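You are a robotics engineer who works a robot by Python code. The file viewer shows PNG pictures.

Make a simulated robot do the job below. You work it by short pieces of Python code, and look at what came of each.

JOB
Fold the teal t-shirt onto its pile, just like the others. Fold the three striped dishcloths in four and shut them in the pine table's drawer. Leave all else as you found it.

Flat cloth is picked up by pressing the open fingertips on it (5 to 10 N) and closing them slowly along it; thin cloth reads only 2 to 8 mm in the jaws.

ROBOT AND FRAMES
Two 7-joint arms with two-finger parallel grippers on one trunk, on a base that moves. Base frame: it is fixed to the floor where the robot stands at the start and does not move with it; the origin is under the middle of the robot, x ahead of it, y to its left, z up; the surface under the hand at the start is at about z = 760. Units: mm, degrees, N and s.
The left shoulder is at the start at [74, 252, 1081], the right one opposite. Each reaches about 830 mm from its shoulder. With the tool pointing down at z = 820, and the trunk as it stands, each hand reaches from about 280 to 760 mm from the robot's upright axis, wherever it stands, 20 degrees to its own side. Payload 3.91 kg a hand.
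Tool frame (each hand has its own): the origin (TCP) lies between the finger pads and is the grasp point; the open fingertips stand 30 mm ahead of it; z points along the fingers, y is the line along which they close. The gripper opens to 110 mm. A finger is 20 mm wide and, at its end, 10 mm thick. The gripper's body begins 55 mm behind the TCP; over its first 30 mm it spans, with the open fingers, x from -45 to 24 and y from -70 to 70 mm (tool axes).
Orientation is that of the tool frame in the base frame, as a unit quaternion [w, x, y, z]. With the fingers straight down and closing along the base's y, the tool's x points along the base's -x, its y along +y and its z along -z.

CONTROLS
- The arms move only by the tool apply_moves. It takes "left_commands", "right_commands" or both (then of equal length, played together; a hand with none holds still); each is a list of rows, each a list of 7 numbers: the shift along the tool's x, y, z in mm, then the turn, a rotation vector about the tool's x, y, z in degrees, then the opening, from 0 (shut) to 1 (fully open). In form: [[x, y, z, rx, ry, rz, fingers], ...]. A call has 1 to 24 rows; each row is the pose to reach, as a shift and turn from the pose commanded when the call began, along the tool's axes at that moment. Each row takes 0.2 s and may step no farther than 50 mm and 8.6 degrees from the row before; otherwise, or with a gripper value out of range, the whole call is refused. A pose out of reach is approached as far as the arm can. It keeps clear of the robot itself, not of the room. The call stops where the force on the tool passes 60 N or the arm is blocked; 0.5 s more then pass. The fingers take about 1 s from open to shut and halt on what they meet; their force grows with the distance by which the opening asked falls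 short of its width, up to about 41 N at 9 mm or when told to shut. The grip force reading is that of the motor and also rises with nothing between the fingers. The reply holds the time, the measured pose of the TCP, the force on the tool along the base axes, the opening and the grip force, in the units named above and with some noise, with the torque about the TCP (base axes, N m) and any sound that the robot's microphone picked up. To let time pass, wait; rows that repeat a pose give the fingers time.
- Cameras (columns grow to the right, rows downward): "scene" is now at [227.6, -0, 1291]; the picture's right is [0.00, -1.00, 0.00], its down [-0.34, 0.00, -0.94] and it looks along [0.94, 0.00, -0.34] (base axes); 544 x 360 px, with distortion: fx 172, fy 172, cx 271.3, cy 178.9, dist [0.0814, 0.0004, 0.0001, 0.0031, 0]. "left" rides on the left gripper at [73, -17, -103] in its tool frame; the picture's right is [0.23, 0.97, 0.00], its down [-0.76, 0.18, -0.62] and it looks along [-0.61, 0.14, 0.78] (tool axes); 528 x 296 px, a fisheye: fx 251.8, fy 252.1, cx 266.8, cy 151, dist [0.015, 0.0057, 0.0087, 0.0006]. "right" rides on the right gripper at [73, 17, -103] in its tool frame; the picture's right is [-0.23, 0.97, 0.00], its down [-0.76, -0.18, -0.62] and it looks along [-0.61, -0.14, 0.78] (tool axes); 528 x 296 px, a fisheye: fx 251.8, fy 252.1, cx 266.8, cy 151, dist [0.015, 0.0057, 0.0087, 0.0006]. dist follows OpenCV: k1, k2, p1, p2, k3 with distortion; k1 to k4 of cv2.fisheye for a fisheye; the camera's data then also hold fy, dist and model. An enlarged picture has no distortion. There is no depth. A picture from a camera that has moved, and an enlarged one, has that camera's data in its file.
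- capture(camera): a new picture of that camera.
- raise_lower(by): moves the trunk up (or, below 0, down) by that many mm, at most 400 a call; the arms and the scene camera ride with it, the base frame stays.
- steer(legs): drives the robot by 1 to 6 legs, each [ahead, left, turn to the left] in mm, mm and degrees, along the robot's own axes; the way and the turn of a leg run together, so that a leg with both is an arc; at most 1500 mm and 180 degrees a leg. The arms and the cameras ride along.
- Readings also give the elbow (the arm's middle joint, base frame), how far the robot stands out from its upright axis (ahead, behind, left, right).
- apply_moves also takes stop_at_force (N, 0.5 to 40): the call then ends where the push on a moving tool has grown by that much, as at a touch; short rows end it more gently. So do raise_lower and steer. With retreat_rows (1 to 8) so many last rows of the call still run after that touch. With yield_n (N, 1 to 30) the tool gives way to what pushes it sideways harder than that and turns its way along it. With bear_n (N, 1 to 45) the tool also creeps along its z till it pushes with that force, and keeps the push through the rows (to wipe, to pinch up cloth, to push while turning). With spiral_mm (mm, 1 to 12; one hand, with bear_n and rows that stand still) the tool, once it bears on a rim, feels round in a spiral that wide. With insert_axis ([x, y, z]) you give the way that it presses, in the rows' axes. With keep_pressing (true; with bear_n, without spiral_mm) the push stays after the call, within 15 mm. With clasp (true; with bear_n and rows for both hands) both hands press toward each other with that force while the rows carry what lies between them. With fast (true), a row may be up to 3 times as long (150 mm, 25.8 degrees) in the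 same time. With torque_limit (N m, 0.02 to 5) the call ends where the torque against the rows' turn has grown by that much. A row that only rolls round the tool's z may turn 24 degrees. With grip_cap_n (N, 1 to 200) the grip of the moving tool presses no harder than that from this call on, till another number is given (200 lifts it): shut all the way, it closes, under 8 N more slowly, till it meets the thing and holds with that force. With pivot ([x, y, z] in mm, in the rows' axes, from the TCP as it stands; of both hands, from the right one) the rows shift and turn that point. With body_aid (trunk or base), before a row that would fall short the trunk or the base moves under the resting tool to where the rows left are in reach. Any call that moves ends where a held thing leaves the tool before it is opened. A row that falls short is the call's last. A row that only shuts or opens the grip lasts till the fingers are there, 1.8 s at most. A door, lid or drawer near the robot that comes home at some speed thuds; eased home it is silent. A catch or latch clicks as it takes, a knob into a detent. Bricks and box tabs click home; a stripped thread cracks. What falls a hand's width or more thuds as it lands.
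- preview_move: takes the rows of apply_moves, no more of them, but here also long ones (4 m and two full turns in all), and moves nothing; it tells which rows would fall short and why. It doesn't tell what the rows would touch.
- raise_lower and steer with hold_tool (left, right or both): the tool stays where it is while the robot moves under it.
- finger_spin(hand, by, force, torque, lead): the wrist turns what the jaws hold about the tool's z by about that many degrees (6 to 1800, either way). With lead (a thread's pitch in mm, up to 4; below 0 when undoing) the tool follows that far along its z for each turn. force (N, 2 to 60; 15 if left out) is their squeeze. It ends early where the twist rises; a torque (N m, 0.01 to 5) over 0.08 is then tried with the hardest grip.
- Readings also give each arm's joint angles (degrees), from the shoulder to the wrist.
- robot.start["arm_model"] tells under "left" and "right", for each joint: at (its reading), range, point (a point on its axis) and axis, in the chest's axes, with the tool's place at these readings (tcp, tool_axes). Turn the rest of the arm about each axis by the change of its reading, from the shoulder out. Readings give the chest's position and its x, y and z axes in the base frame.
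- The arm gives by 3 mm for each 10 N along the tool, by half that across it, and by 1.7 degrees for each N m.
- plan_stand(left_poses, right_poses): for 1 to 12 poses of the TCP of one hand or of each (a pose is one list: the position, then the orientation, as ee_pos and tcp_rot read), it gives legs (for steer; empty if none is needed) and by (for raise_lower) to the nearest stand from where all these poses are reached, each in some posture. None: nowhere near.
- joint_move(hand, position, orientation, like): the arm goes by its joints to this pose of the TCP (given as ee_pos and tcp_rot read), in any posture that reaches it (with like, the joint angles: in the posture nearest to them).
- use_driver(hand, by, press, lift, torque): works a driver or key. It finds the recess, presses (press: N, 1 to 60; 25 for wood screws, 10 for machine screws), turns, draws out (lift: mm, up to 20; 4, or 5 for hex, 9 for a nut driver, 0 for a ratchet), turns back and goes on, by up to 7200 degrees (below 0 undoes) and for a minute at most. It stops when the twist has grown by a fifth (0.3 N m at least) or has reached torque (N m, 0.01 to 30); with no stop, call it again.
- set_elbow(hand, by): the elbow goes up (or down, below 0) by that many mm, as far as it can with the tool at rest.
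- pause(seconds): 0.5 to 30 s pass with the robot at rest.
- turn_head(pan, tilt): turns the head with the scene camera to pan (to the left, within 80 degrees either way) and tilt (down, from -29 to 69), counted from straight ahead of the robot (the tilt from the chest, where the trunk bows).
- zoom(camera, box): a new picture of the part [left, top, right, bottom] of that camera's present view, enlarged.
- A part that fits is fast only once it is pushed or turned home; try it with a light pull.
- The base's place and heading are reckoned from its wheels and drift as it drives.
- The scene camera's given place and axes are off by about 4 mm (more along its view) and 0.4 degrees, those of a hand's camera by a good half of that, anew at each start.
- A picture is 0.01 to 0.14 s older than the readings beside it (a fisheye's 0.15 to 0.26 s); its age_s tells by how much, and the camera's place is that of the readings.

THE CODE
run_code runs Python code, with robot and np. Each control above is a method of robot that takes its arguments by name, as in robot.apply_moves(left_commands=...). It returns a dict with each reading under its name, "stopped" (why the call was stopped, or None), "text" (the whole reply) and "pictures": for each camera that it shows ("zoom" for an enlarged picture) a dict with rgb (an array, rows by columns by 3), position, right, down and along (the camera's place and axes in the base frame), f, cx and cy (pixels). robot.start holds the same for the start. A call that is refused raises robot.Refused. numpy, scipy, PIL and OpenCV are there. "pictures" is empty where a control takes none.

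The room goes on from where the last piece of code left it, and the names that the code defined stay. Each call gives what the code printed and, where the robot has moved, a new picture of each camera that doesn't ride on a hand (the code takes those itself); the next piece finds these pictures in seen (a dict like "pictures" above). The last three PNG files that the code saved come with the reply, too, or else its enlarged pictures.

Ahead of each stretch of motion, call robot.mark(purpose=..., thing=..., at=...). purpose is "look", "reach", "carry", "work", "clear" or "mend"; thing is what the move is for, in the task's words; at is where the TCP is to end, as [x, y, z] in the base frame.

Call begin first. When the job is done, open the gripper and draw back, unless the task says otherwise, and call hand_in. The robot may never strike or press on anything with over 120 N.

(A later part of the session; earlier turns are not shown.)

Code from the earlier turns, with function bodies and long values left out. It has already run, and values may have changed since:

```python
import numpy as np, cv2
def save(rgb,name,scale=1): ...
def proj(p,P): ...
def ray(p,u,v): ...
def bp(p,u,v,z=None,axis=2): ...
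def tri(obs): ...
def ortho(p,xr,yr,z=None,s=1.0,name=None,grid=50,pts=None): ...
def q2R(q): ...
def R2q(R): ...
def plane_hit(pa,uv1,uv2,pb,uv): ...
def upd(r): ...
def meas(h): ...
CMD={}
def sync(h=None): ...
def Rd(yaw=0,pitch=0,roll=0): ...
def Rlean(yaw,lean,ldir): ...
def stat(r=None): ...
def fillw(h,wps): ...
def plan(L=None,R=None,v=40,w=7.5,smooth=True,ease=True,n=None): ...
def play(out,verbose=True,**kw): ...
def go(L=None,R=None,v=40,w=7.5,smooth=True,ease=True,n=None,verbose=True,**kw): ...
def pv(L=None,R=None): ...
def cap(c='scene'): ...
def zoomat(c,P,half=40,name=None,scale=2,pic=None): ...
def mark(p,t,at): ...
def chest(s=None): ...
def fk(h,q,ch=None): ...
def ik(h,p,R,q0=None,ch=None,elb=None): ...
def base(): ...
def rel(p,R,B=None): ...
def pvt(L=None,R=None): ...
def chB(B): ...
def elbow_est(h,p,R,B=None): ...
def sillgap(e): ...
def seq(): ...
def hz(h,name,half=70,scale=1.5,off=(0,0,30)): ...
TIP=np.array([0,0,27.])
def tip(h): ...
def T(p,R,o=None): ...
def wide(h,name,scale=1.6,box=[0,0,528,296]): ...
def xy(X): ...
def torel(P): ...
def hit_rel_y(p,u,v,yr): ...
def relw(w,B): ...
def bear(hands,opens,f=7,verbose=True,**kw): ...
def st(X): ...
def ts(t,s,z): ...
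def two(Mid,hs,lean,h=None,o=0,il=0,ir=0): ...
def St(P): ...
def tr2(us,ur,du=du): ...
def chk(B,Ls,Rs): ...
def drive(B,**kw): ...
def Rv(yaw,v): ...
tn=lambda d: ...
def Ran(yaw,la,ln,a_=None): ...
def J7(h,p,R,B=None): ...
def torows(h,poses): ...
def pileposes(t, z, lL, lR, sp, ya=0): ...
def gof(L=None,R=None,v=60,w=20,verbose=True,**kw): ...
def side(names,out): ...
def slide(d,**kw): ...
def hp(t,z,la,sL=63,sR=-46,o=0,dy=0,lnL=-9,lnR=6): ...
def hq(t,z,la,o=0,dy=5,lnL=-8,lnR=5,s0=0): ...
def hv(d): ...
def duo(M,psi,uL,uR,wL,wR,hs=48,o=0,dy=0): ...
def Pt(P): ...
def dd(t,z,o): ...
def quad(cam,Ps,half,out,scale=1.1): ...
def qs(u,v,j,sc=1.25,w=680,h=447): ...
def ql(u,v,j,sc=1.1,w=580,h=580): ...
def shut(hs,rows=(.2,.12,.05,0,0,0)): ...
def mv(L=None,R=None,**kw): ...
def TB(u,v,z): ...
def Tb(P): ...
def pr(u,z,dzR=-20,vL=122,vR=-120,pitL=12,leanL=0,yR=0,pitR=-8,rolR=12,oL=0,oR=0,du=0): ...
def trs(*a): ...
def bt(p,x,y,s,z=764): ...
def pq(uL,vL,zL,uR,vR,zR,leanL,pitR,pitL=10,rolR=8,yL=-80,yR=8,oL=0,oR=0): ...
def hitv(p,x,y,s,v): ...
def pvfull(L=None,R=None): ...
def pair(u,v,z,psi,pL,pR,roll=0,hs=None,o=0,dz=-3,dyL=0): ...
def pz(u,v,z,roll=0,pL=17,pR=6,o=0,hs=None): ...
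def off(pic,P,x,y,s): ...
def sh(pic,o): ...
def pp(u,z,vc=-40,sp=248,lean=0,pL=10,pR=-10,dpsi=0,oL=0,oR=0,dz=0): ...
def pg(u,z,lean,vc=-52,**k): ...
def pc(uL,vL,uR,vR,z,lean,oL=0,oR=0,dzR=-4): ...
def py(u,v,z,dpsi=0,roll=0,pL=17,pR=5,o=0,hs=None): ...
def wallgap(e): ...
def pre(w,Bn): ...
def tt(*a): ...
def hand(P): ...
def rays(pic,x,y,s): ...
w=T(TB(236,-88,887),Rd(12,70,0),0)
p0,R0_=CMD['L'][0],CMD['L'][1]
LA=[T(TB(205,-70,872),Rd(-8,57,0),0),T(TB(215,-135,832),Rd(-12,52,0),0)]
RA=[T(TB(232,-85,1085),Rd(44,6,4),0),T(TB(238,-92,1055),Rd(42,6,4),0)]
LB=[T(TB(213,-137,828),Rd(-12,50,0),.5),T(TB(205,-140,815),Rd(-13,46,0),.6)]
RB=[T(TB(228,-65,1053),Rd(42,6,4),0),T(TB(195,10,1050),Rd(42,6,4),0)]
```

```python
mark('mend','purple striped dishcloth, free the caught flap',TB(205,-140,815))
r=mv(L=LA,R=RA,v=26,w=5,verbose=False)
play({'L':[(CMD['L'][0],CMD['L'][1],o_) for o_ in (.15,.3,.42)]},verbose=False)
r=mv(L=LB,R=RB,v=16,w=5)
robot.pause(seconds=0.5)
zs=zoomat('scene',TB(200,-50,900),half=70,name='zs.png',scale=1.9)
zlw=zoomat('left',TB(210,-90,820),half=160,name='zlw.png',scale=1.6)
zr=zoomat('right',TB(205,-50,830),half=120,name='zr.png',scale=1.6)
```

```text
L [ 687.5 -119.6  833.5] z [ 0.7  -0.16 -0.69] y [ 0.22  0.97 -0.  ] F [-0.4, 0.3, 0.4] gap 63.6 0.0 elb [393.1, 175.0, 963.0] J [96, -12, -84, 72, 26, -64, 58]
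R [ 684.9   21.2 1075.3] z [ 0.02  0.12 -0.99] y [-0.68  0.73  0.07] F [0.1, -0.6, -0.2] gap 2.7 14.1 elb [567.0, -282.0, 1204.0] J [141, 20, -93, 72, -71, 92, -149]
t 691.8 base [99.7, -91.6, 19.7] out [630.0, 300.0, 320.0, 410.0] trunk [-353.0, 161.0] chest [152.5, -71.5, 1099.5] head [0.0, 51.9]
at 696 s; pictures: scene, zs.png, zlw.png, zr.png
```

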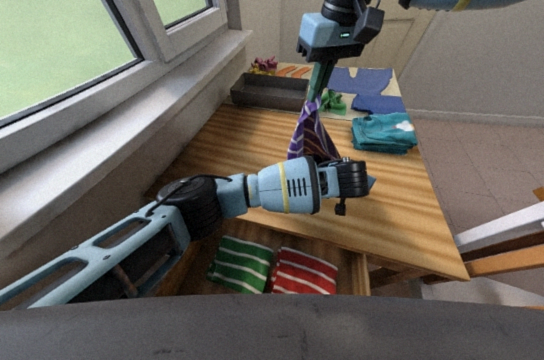

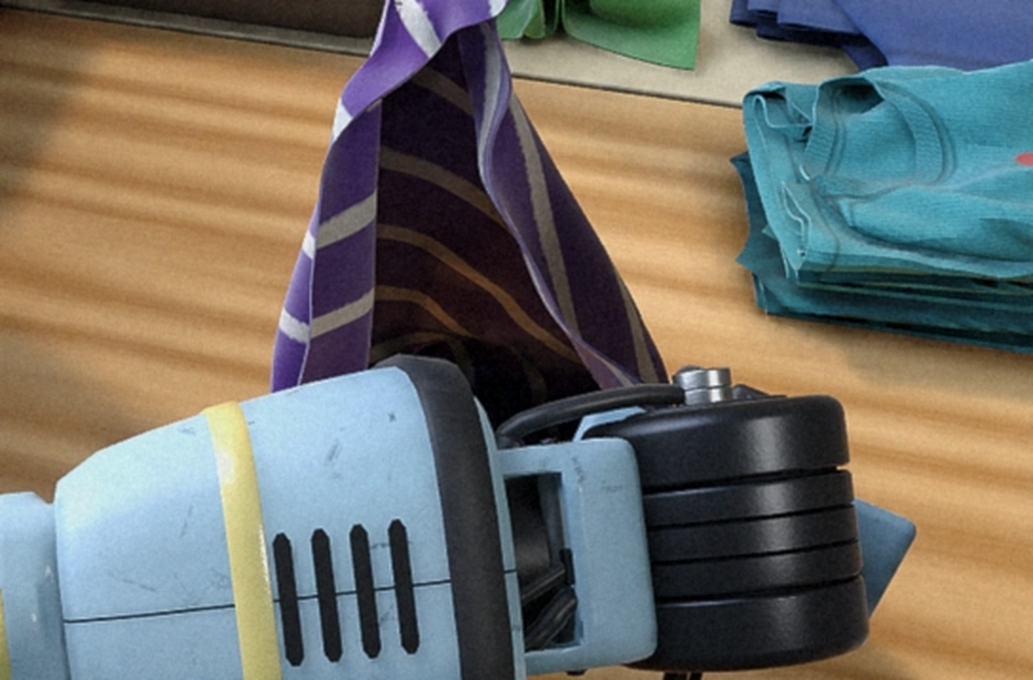

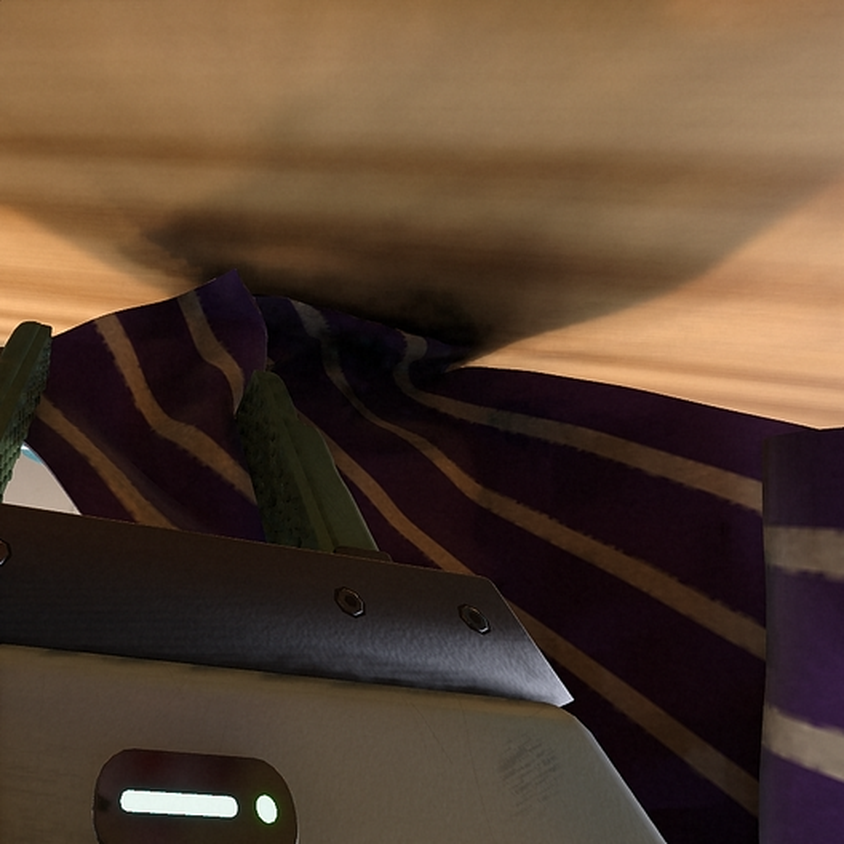

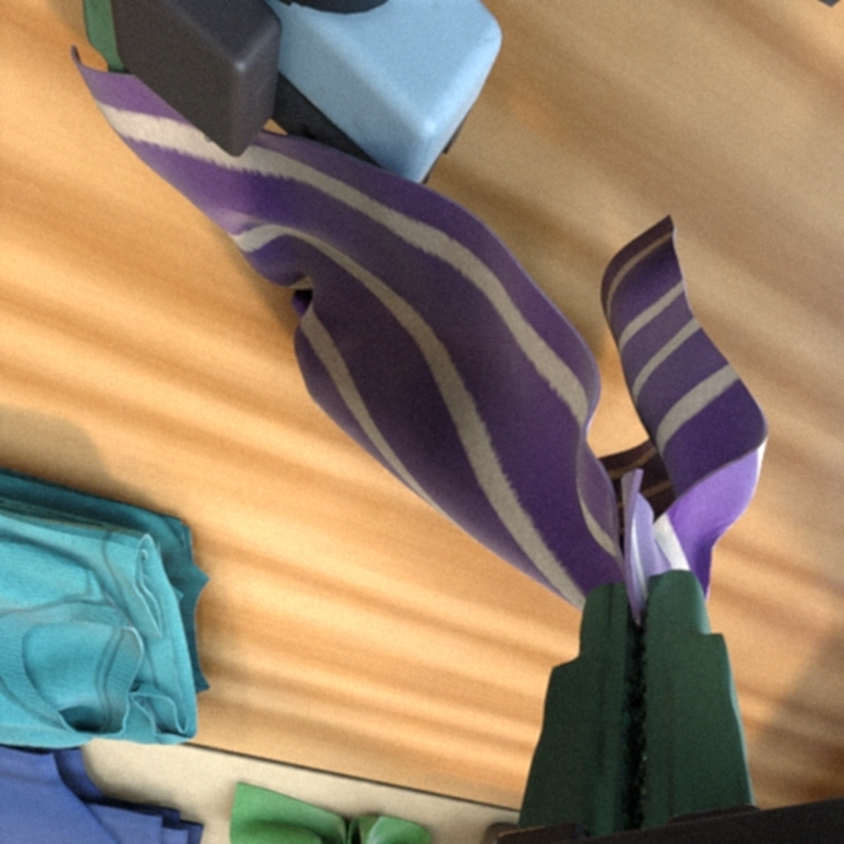

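```python
zl4=zoomat('left',TB(170,10,830),half=90,name='zl4.png',scale=1.6)
zr4=zoomat('right',TB(185,10,830),half=55,name='zr4.png',scale=1.6)
zl5=wide('L','zl5.png',1.6)
Rr=sh(zr,[2,7,1]);S=sh(zs,[0,6,0])
for px in ((670,216),(625,245),(602,282),(610,330),(650,440),(600,458)):
    print(px,[tuple(map(int,bt(Rr,px[0],px[1],1.6,z))) for z in (805,815,825)])
tt((Rr,602,282,1.6),(zlw,765,437,1.6))
tt((Rr,675,232,1.6),(S,308,330,1.9))
```

```text
(670, 216) [(145, 21, 805), (144, 20, 815), (144, 18, 825)]
(625, 245) [(163, 7, 805), (162, 6, 815), (161, 5, 825)]
(602, 282) [(180, 3, 805), (179, 2, 815), (177, 1, 825)]
(610, 330) [(197, 14, 805), (195, 13, 815), (193, 12, 825)]
(650, 440) [(236, 54, 805), (234, 52, 815), (231, 49, 825)]
(600, 458) [(256, 33, 805), (253, 31, 815), (249, 29, 825)]
[176.   3. 820.] [2.1, 2.1]
[142.  22. 934.] [16.1, 16.1]
at 696 s; pictures: zl4.png, zr4.png, zl5.png
```

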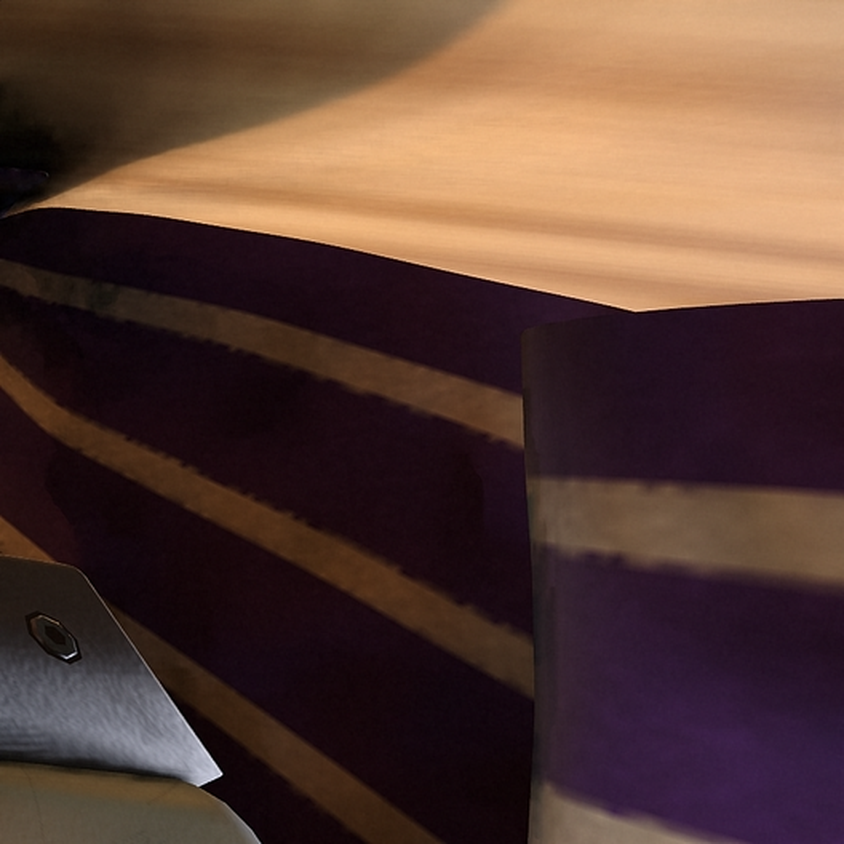

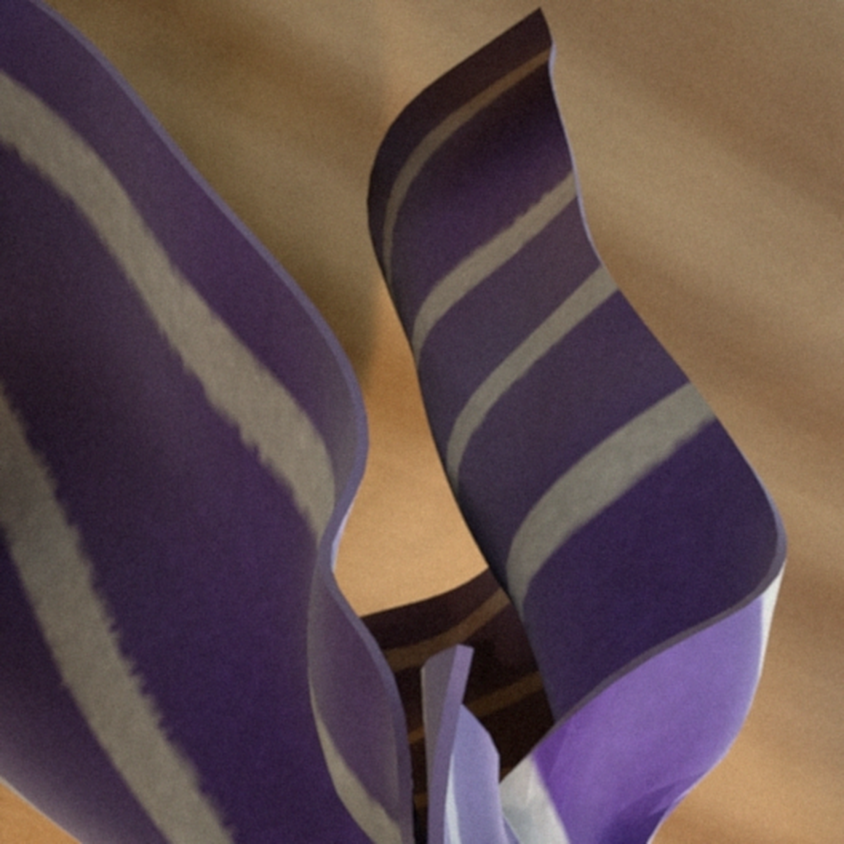

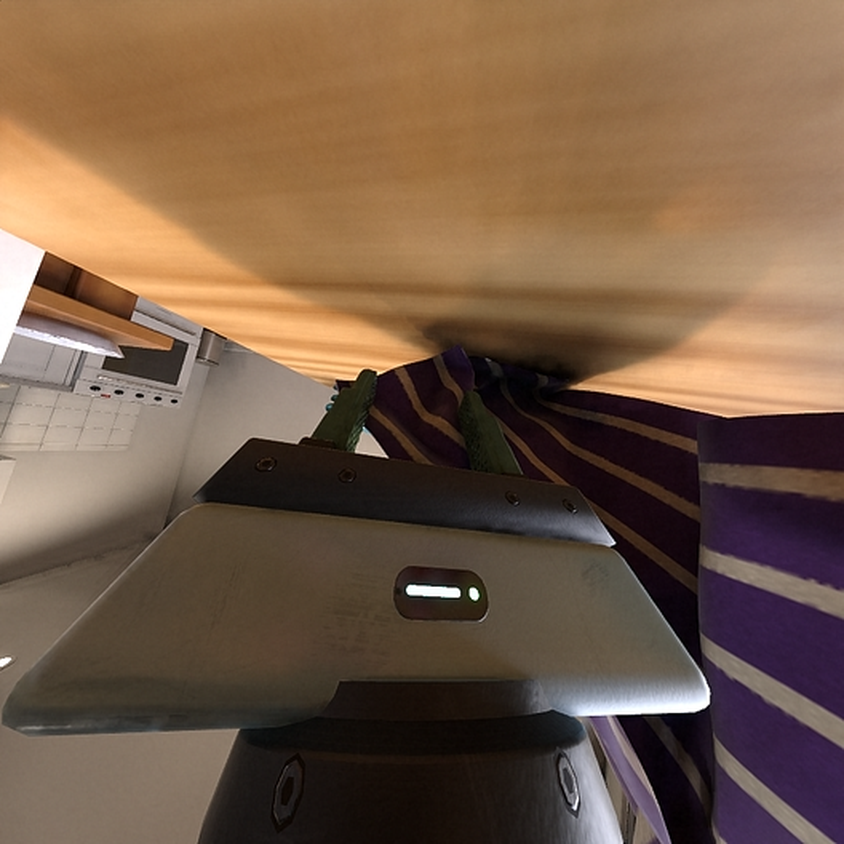

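```python
B0=(99.7,-91.6,19.7)
for yaw in (-20,-28,-36):
  for pit in (55,65):
    d=Rd(yaw+4.7,pit,0).apply([0,0,1])
    C=TB(143,20,828)
    ws=[T(C-25*d,Rd(yaw+4.7,pit,0),.3),T(C+14*d,Rd(yaw+4.7,pit,0),.3)]
    print(yaw,pit,pvt(L=ws));chk(B0,ws,[])
```

```text
-20 55 every row is in reach
(99.7, -91.6, 19.7) L d388 w(380,50) sg76 | L d425 w(406,32) sg83
-20 65 every row is in reach
(99.7, -91.6, 19.7) L d382 w(363,62) sg56 | L d421 w(392,42) sg69
-28 55 every row is in reach
(99.7, -91.6, 19.7) L d391 w(398,72) sg66 | L d428 w(421,50) sg71
-28 65 every row is in reach
(99.7, -91.6, 19.7) L d386 w(382,86) sg44 | L d424 w(408,62) sg55
-36 55 every row is in reach
(99.7, -91.6, 19.7) L d400 w(418,91) sg61 | L d435 w(438,66) sg64
-36 65 every row is in reach
(99.7, -91.6, 19.7) L d396 w(405,107) sg39 | L d431 w(427,80) sg46
at 696 s; pictures: scene
```

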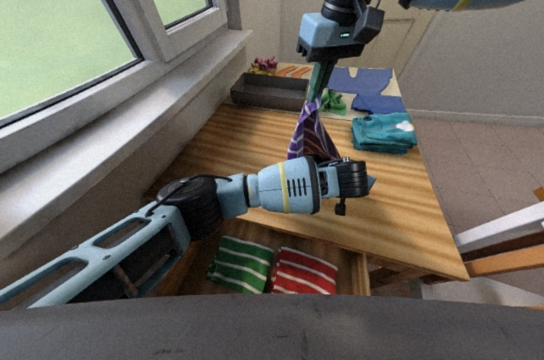

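```python
mark('reach','purple striped dishcloth, second corner',TB(138,-14,850))
L1=[T(TB(178,-150,792),Rd(-14,42,0),.5),T(TB(135,-140,800),Rd(-14,44,0),.42),T(TB(115,-85,830),Rd(-17,53,0),.4),T(TB(132,-14,852),Rd(-20,60,0),.4)]
R1=[T(TB(197,8,1050),Rd(42,6,4),0),T(TB(205,-5,1054),Rd(42,6,4),0),T(TB(222,-35,1063),Rd(42,6,4),0),T(TB(225,-40,1065),Rd(42,6,4),0)]
chk(B0,L1,R1)
r=mv(L=L1,R=R1,v=22,w=5)
robot.pause(seconds=0.8)
zs=zoomat('scene',TB(190,-50,900),half=70,name='zs.png',scale=1.9)
zlw=hz('L','zlw.png',half=110,scale=1.6,off=(0,0,55))
zr=zoomat('right',TB(185,-50,830),half=100,name='zr.png',scale=1.6)
```

```text
(99.7, -91.6, 19.7) L d548 w(412,-156) sg259 | L d503 w(368,-132) sg233 | L d433 w(349,-54) sg161 | L d402 w(379,27) sg90 | R d550 w(576,-112) | R d552 w(581,-126) | R d556 w(589,-160) | R d557 w(591,-165)
L [601.2   4.1 865.9] z [ 0.81 -0.3  -0.5 ] y [ 0.35  0.94 -0.  ] F [-0.2, 0.9, 0.6] gap 44.7 0.1 elb [330.9, 346.9, 950.1] J [94, 19, -87, 113, 13, -61, 65]
R [ 718.9  -25.7 1089.3] z [ 0.02  0.12 -0.99] y [-0.68  0.73  0.07] F [0.3, -0.3, -0.4] gap 2.7 12.9 elb [568.0, -309.1, 1203.1] J [142, 24, -92, 69, -71, 95, -156]
t 698.7 base [99.7, -91.6, 19.7] out [650.0, 300.0, 380.0, 440.0] trunk [-353.0, 161.0] chest [152.6, -71.6, 1099.2] head [0.0, 51.9]
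at 700 s; pictures: scene, zs.png, zlw.png, zr.png
```

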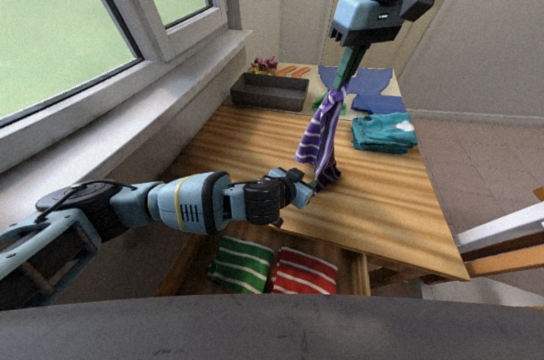

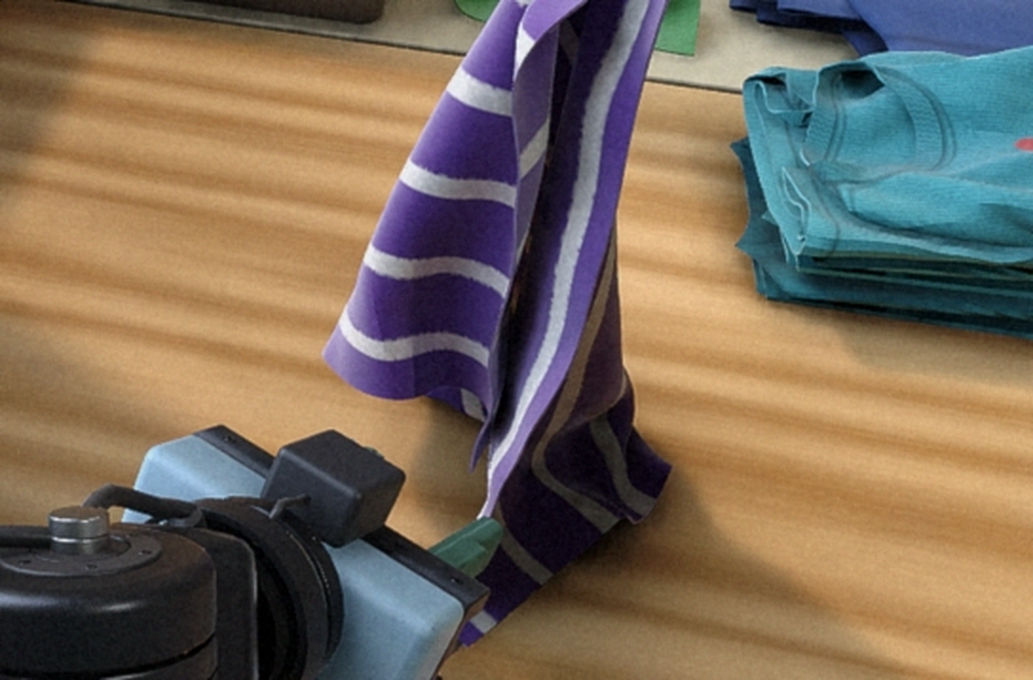

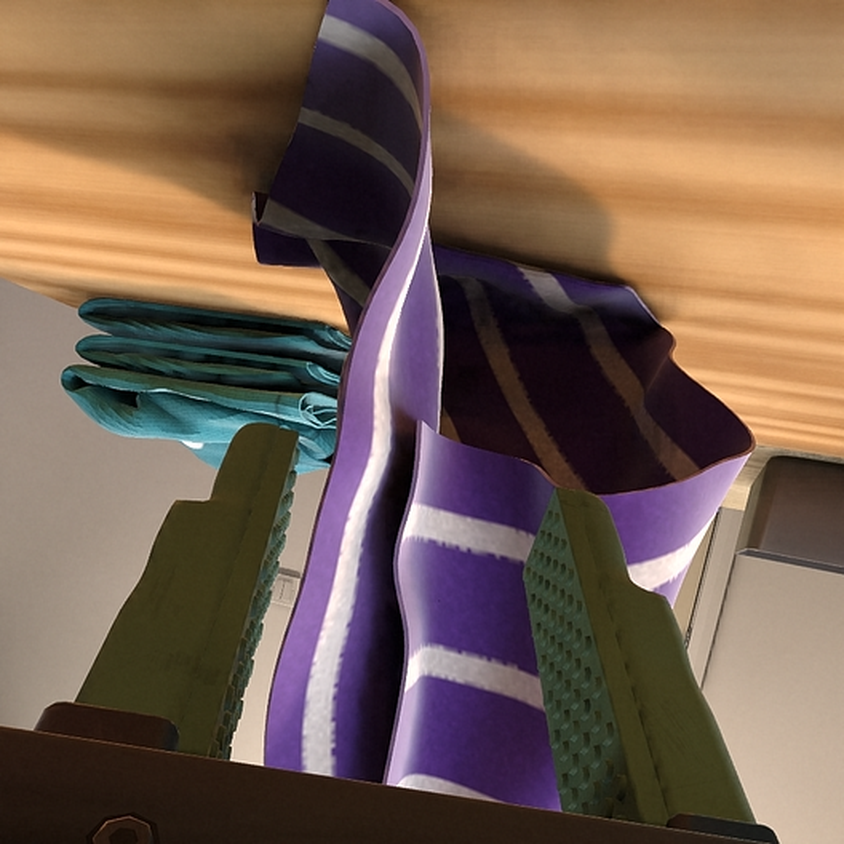

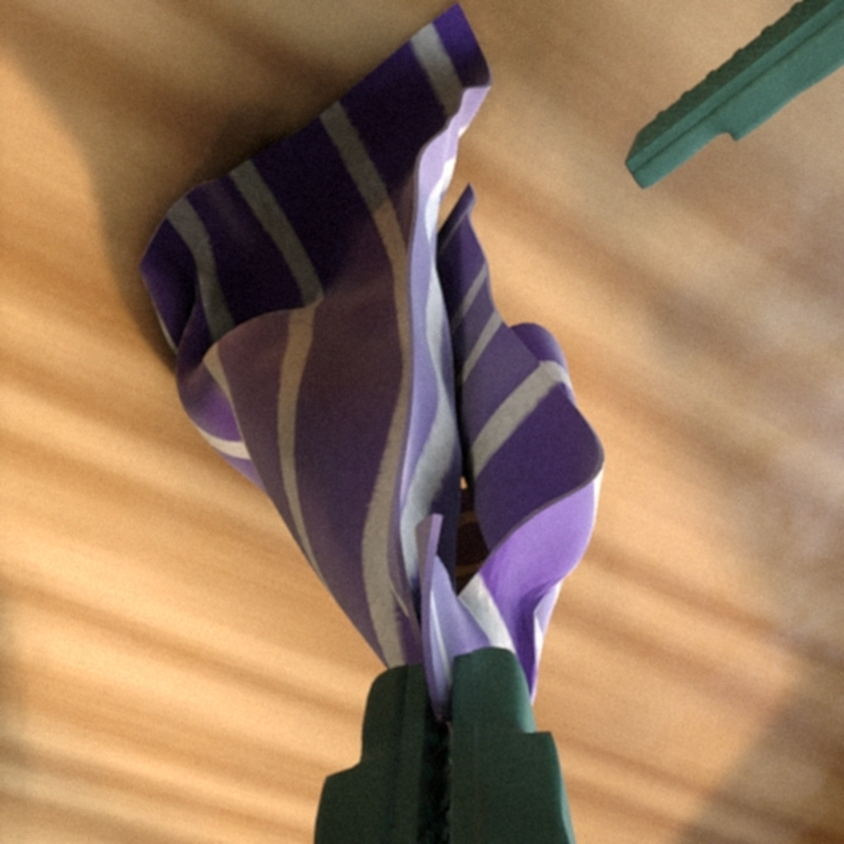

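```python
Rr=sh(zr,[2,7,1]);S=sh(zs,[0,6,0])
p,Rm=meas('L');tp=p+Rm.apply(TIP)
def t3(*a):
    r=trs(*a);print(np.round(Tb(r[0])),hand(r[0]),r[1]);return r[0]
Cn=t3((Rr,470,185,1.6),(zlw,418,420,1.6))
t3((S,473,470,1.9),(zlw,418,420,1.6))
t3((Rr,440,235,1.6),(zlw,442,436,1.6))
t3((Rr,487,268,1.6),(zlw,410,665,1.6))
print('flap edge')
for a in ((470,90),(445,125),(422,160),(412,240)):
    for b in ((430,200),(380,280),(345,370),(325,480)):
        r=trs((Rr,a[0],a[1],1.6),(zlw,b[0],b[1],1.6))
        if r[1][0]<3.5: print(a,b,np.round(Tb(r[0])),hand(r[0]),r[1])
```

```text
[176. -34. 833.] [-8.  2. 52.] [1.3, 1.3]
[179. -36. 832.] [-9.  1. 55.] [0.2, 0.2]
[193. -35. 834.] [-16.   8.  66.] [1.1, 1.1]
[188. -29. 895.] [-66.  12.  29.] [0.0, 0.0]
flap edge
(470, 90) (430, 200) [156. -37. 789.] [39. -9. 59.] [1.6, 1.6]
(470, 90) (380, 280) [155. -41. 808.] [ 22. -14.  51.] [1.2, 1.2]
(470, 90) (345, 370) [155. -44. 828.] [  5. -17.  42.] [2.2, 2.2]
(470, 90) (325, 480) [156. -46. 852.] [-17. -18.  31.] [1.1, 1.1]
(445, 125) (430, 200) [168. -41. 785.] [36. -8. 72.] [0.9, 0.9]
(445, 125) (380, 280) [166. -45. 804.] [ 19. -13.  63.] [2.0, 2.0]
(445, 125) (345, 370) [165. -48. 826.] [  0. -16.  52.] [3.0, 3.0]
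(445, 125) (325, 480) [165. -50. 852.] [-22. -17.  40.] [1.8, 1.8]
(422, 160) (430, 200) [180. -45. 780.] [34. -6. 86.] [0.0, 0.0]
(422, 160) (380, 280) [178. -49. 802.] [ 15. -12.  75.] [3.1, 3.1]
(422, 160) (325, 480) [175. -54. 852.] [-28. -16.  49.] [2.7, 2.7]
at 700 s; pictures: none, as the robot has not moved
```

```python
L1=[T(TB(156,-12,853),Rd(-4,62,0),.25)]
R1=[T(TB(225,-14,1065),Rd(42,6,4),0)]
r=mv(L=L1,R=R1,v=7,w=4)
robot.pause(seconds=0.8)
zs=zoomat('scene',TB(190,-30,880),half=60,name='zs.png',scale=1.9)
zlw=hz('L','zlw.png',half=70,scale=1.6,off=(0,0,45))
zr=zoomat('right',TB(180,-30,835),half=70,name='zr.png',scale=1.6)
```

```text
L [623.4   1.4 865.3] z [ 0.88 -0.06 -0.47] y [ 0.07  1.   -0.  ] F [-0.2, 0.3, 0.6] gap 27.6 0.1 elb [347.0, 300.9, 931.2] J [91, 10, -85, 107, 3, -76, 74]
R [7.1700e+02 7.0000e-01 1.0895e+03] z [ 0.02  0.12 -0.99] y [-0.68  0.73  0.07] F [-0.1, -0.6, -0.3] gap 2.7 13.5 elb [568.0, -284.0, 1203.8] J [141, 20, -92, 65, -72, 95, -156]
t 701.5 base [99.7, -91.5, 19.7] out [660.0, 300.0, 340.0, 410.0] trunk [-353.0, 161.0] chest [152.3, -71.7, 1099.8] head [0.0, 51.9]
at 703 s; pictures: scene, zs.png, zlw.png, zr.png
```

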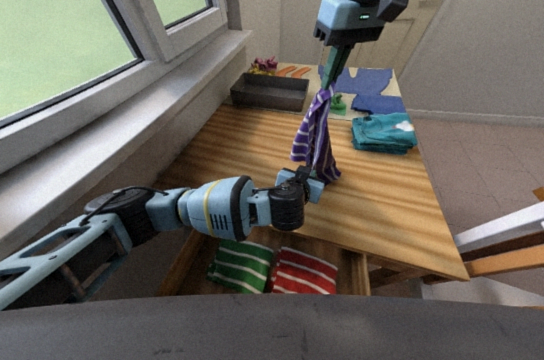

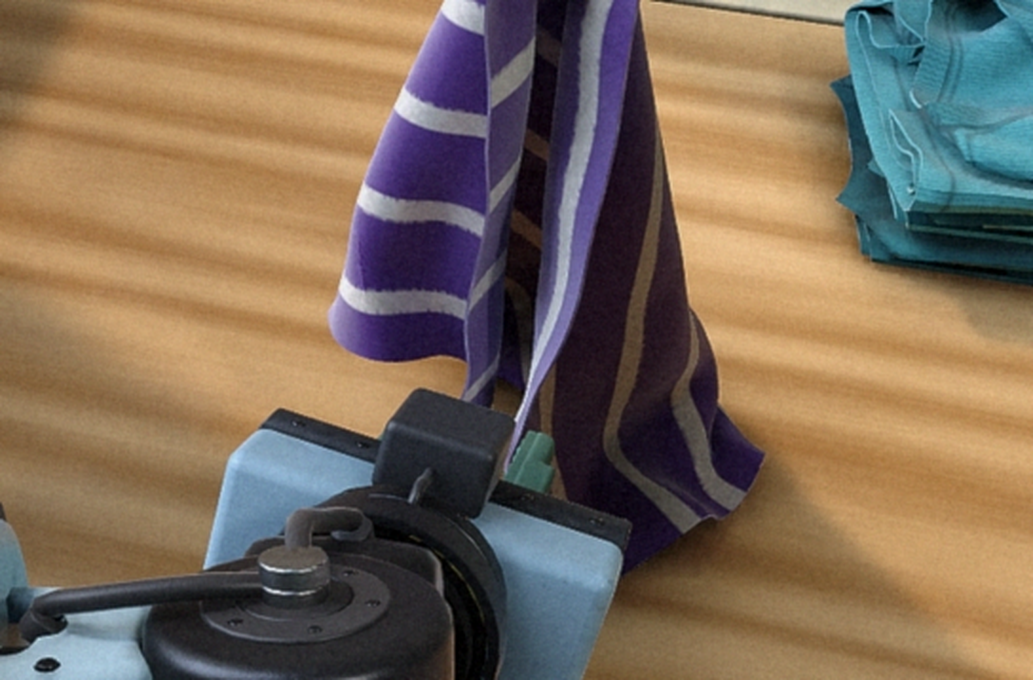

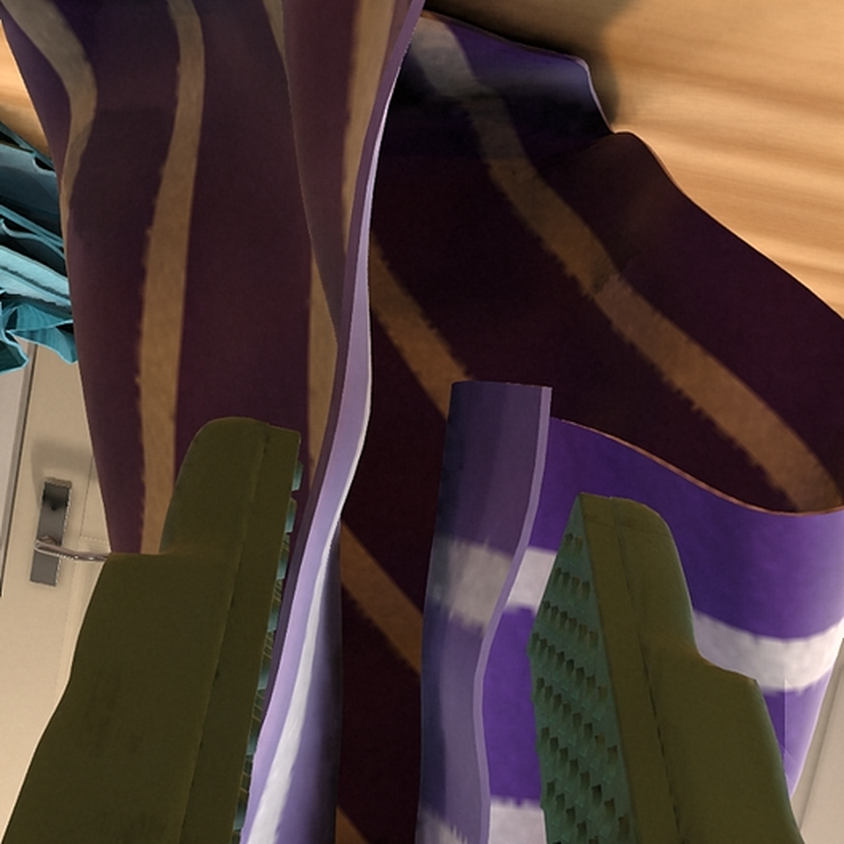

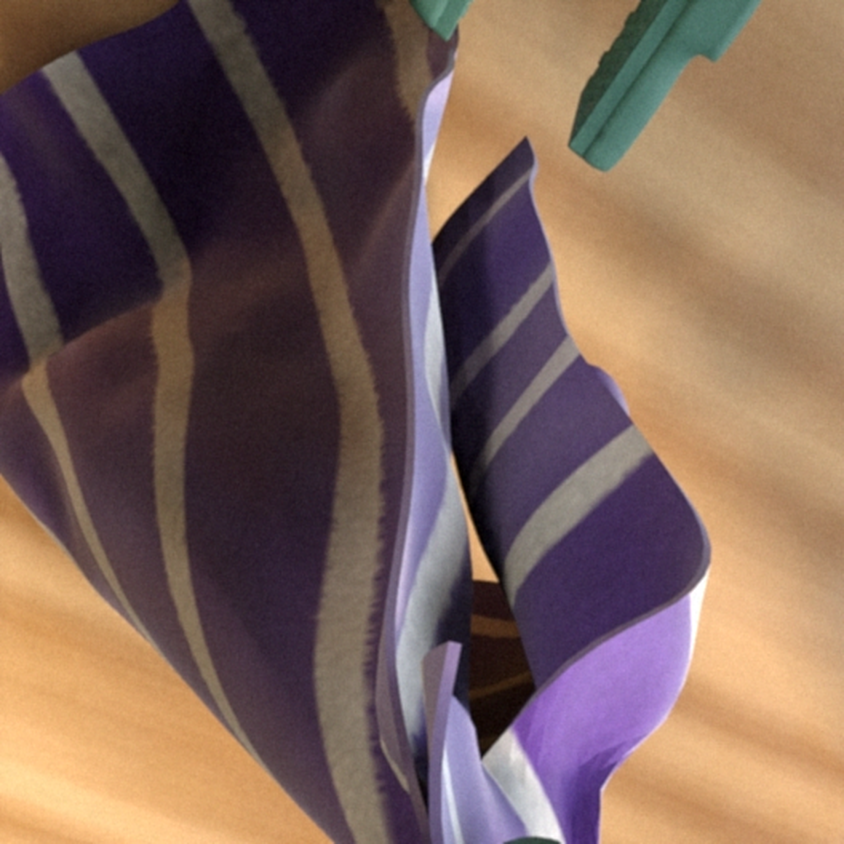

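```python
Rr=sh(zr,[2,7,1]);S=sh(zs,[0,6,0])
p,Rm=meas('L');tp=p+Rm.apply(TIP)
Cn=t3((Rr,527,138,1.6),(zlw,550,388,1.6))
t3((Rr,533,172,1.6),(zlw,512,580,1.6))
t3((Rr,435,243,1.6),(zlw,452,383,1.6))
print('left fingertip upper inner corner');t3((Rr,585,160,1.6),(zlw,528,645,1.6))
print('flap edge')
for a in ((457,40),(447,75),(422,100),(418,150),(410,240),(408,330)):
    for b in ((410,20),(375,150),(350,280),(335,420),(300,540),(270,680),(245,830)):
        r=trs((Rr,a[0],a[1],1.6),(zlw,b[0],b[1],1.6))
        if r[1][0]<1.5: print(a,b,np.round(Tb(r[0])),hand(r[0]),r[1])
for a in ((512,455),(528,400),(565,330)):
    for b in ((335,420),(300,540),(270,680),(245,830)):
        r=trs((S,a[0],a[1],1.9),(zlw,b[0],b[1],1.6))
        if r[1][0]<2: print('S',a,b,np.round(Tb(r[0])),hand(r[0]),r[1])
```

```text
[172.  -3. 834.] [10. 13. 22.] [0.3, 0.3]
[175.  -2. 856.] [-12.  14.  14.] [0.4, 0.4]
[198. -14. 833.] [-3.  5. 46.] [0.7, 0.7]
left fingertip upper inner corner
[169.   3. 864.] [-15.  18.   4.] [1.7, 1.7]
flap edge
(457, 40) (335, 420) [163. -25. 843.] [  4. -11.  13.] [0.6, 0.6]
(457, 40) (300, 540) [163. -26. 857.] [ -8. -12.   6.] [0.7, 0.7]
(457, 40) (270, 680) [163. -27. 873.] [-22. -13.  -2.] [0.1, 0.1]
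(457, 40) (245, 830) [163. -28. 891.] [-38. -14. -10.] [0.8, 0.8]
(447, 75) (335, 420) [169. -25. 842.] [  2. -10.  18.] [1.1, 1.1]
(447, 75) (300, 540) [168. -27. 857.] [-11. -11.  11.] [1.2, 1.2]
(447, 75) (270, 680) [168. -28. 874.] [-26. -12.   3.] [0.6, 0.6]
(447, 75) (245, 830) [168. -28. 893.] [-42. -13.  -6.] [0.4, 0.4]
(422, 100) (350, 280) [176. -27. 826.] [ 13. -11.  32.] [1.4, 1.4]
(422, 100) (335, 420) [175. -27. 842.] [ -1. -11.  24.] [0.0, 0.0]
(422, 100) (300, 540) [174. -28. 857.] [-14. -12.  16.] [0.1, 0.1]
(422, 100) (270, 680) [174. -29. 875.] [-29. -13.   7.] [0.4, 0.4]
(422, 100) (245, 830) [173. -30. 894.] [-46. -14.  -2.] [1.4, 1.4]
(418, 150) (270, 680) [180. -29. 876.] [-33. -12.  13.] [1.1, 1.1]
(418, 150) (245, 830) [179. -29. 896.] [-50. -12.   2.] [0.0, 0.0]
S (512, 455) (335, 420) [169. -26. 842.] [  2. -11.  18.] [0.1, 0.1]
S (512, 455) (300, 540) [156. -26. 856.] [ -5. -13.   1.] [0.3, 0.3]
S (512, 455) (270, 680) [144. -25. 870.] [-11. -13. -17.] [0.1, 0.1]
S (512, 455) (245, 830) [132. -23. 883.] [-17. -14. -33.] [0.4, 0.4]
S (528, 400) (335, 420) [198. -30. 841.] [-11. -10.  45.] [0.5, 0.5]
S (528, 400) (300, 540) [183. -29. 858.] [-18. -11.  23.] [0.9, 0.9]
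S (528, 400) (270, 680) [167. -27. 874.] [-25. -12.   2.] [0.7, 0.7]
S (528, 400) (245, 830) [153. -26. 889.] [-31. -13. -18.] [0.1, 0.1]
S (565, 330) (335, 420) [242. -37. 839.] [-30. -11.  85.] [1.8, 1.8]
S (565, 330) (300, 540) [220. -36. 859.] [-38. -13.  57.] [1.1, 1.1]
S (565, 330) (270, 680) [200. -34. 879.] [-45. -14.  29.] [1.3, 1.3]
S (565, 330) (245, 830) [181. -31. 896.] [-52. -14.   4.] [1.9, 1.9]
at 703 s; pictures: none, as the robot has not moved
```

```python
L1=[T(TB(157,2,853),Rd(-7,63,0),.21),T(TB(168,1,847),Rd(-10,64,0),.21),T(TB(187,-4,839),Rd(-11,65,0),.21)]
chk(B0,L1,[])
r=mv(L=L1,v=8,w=4)
robot.pause(seconds=0.5)
zlw=hz('L','zlw.png',half=60,scale=1.6,off=(0,0,30))
zr=zoomat('right',TB(180,-20,835),half=60,name='zr.png',scale=1.6)
```

```text
(99.7, -91.6, 19.7) L d419 w(379,3) sg107 | L d429 w(392,8) sg101 | L d449 w(410,2) sg105
L [653.3  14.1 850.5] z [ 0.89 -0.17 -0.42] y [ 0.19  0.98 -0.  ] F [-0.1, 0.5, 0.4] gap 24.6 0.0 elb [339.1, 320.1, 935.0] J [92, 14, -86, 102, 2, -60, 72]
R [7.168e+02 5.000e-01 1.090e+03] z [ 0.02  0.12 -0.99] y [-0.68  0.73  0.07] F [0.1, -0.6, -0.4] gap 2.7 14.1 elb [566.2, -284.0, 1209.0] J [142, 20, -94, 65, -70, 94, -156]
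t 704.7 base [99.6, -91.6, 19.7] out [660.0, 300.0, 350.0, 410.0] trunk [-353.0, 161.0] chest [152.2, -71.8, 1099.7] head [0.0, 51.9]
at 705 s; pictures: scene, zlw.png, zr.png
```

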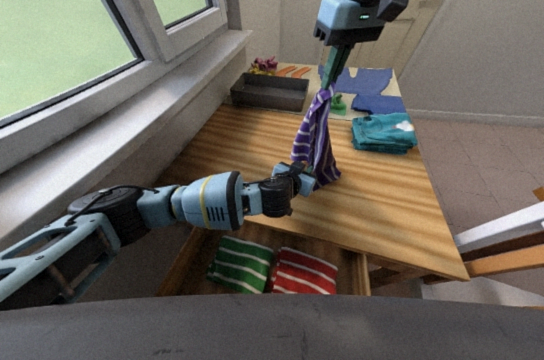

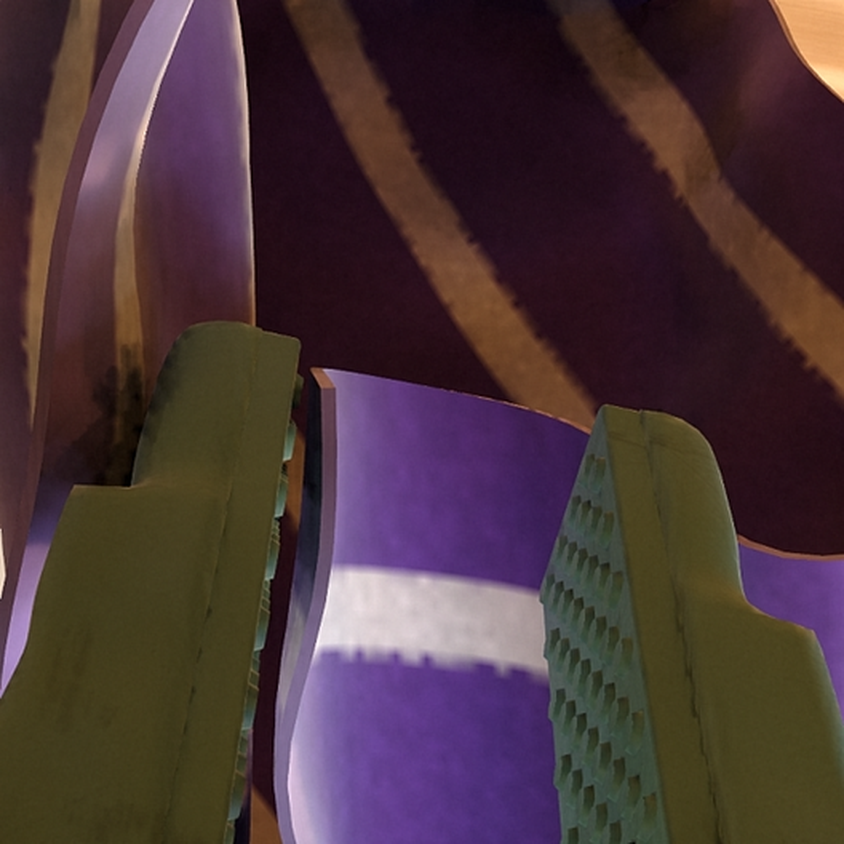

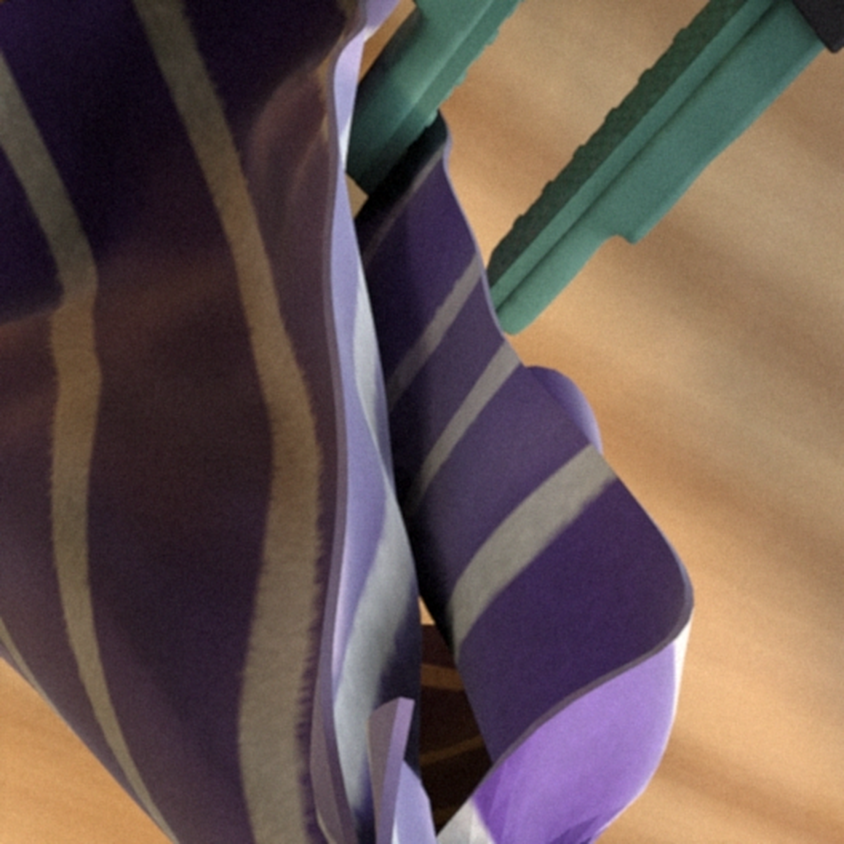

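```python
w=T(TB(188,-8,838.5),Rd(-11,65,0),0)
p0,R0_=CMD['L'][0],CMD['L'][1]
play({'L':[(p0+(w[0]-p0)*k,R0_,o_) for k,o_ in ((.5,.13),(1,.05),(1,0),(1,0),(1,0))]})
zlw=hz('L','zlw.png',half=50,scale=1.4,off=(0,0,30))
zr=zoomat('right',TB(180,-20,835),half=60,name='zr.png',scale=1.4)
zr2=hz('R','zr2.png',half=45,scale=1.4,off=(0,0,30))
```

```text
L [655.   10.8 850.2] z [ 0.89 -0.17 -0.42] y [0.19 0.98 0.  ] F [0.0, 0.3, 0.5] gap 1.8 40.6 elb [340.9, 315.9, 934.1] J [92, 13, -86, 101, 2, -60, 72]
R [7.1700e+02 4.0000e-01 1.0896e+03] z [ 0.02  0.12 -0.99] y [-0.68  0.73  0.07] F [0.0, -0.5, -0.1] gap 2.7 13.2 elb [565.8, -284.1, 1208.0] J [142, 20, -94, 65, -70, 94, -156]
t 706.7 base [99.7, -91.6, 19.7] out [660.0, 300.0, 350.0, 410.0] trunk [-353.0, 161.0] chest [152.4, -71.8, 1099.6] head [0.0, 51.9]
at 707 s; pictures: scene, zlw.png, zr.png, zr2.png
```

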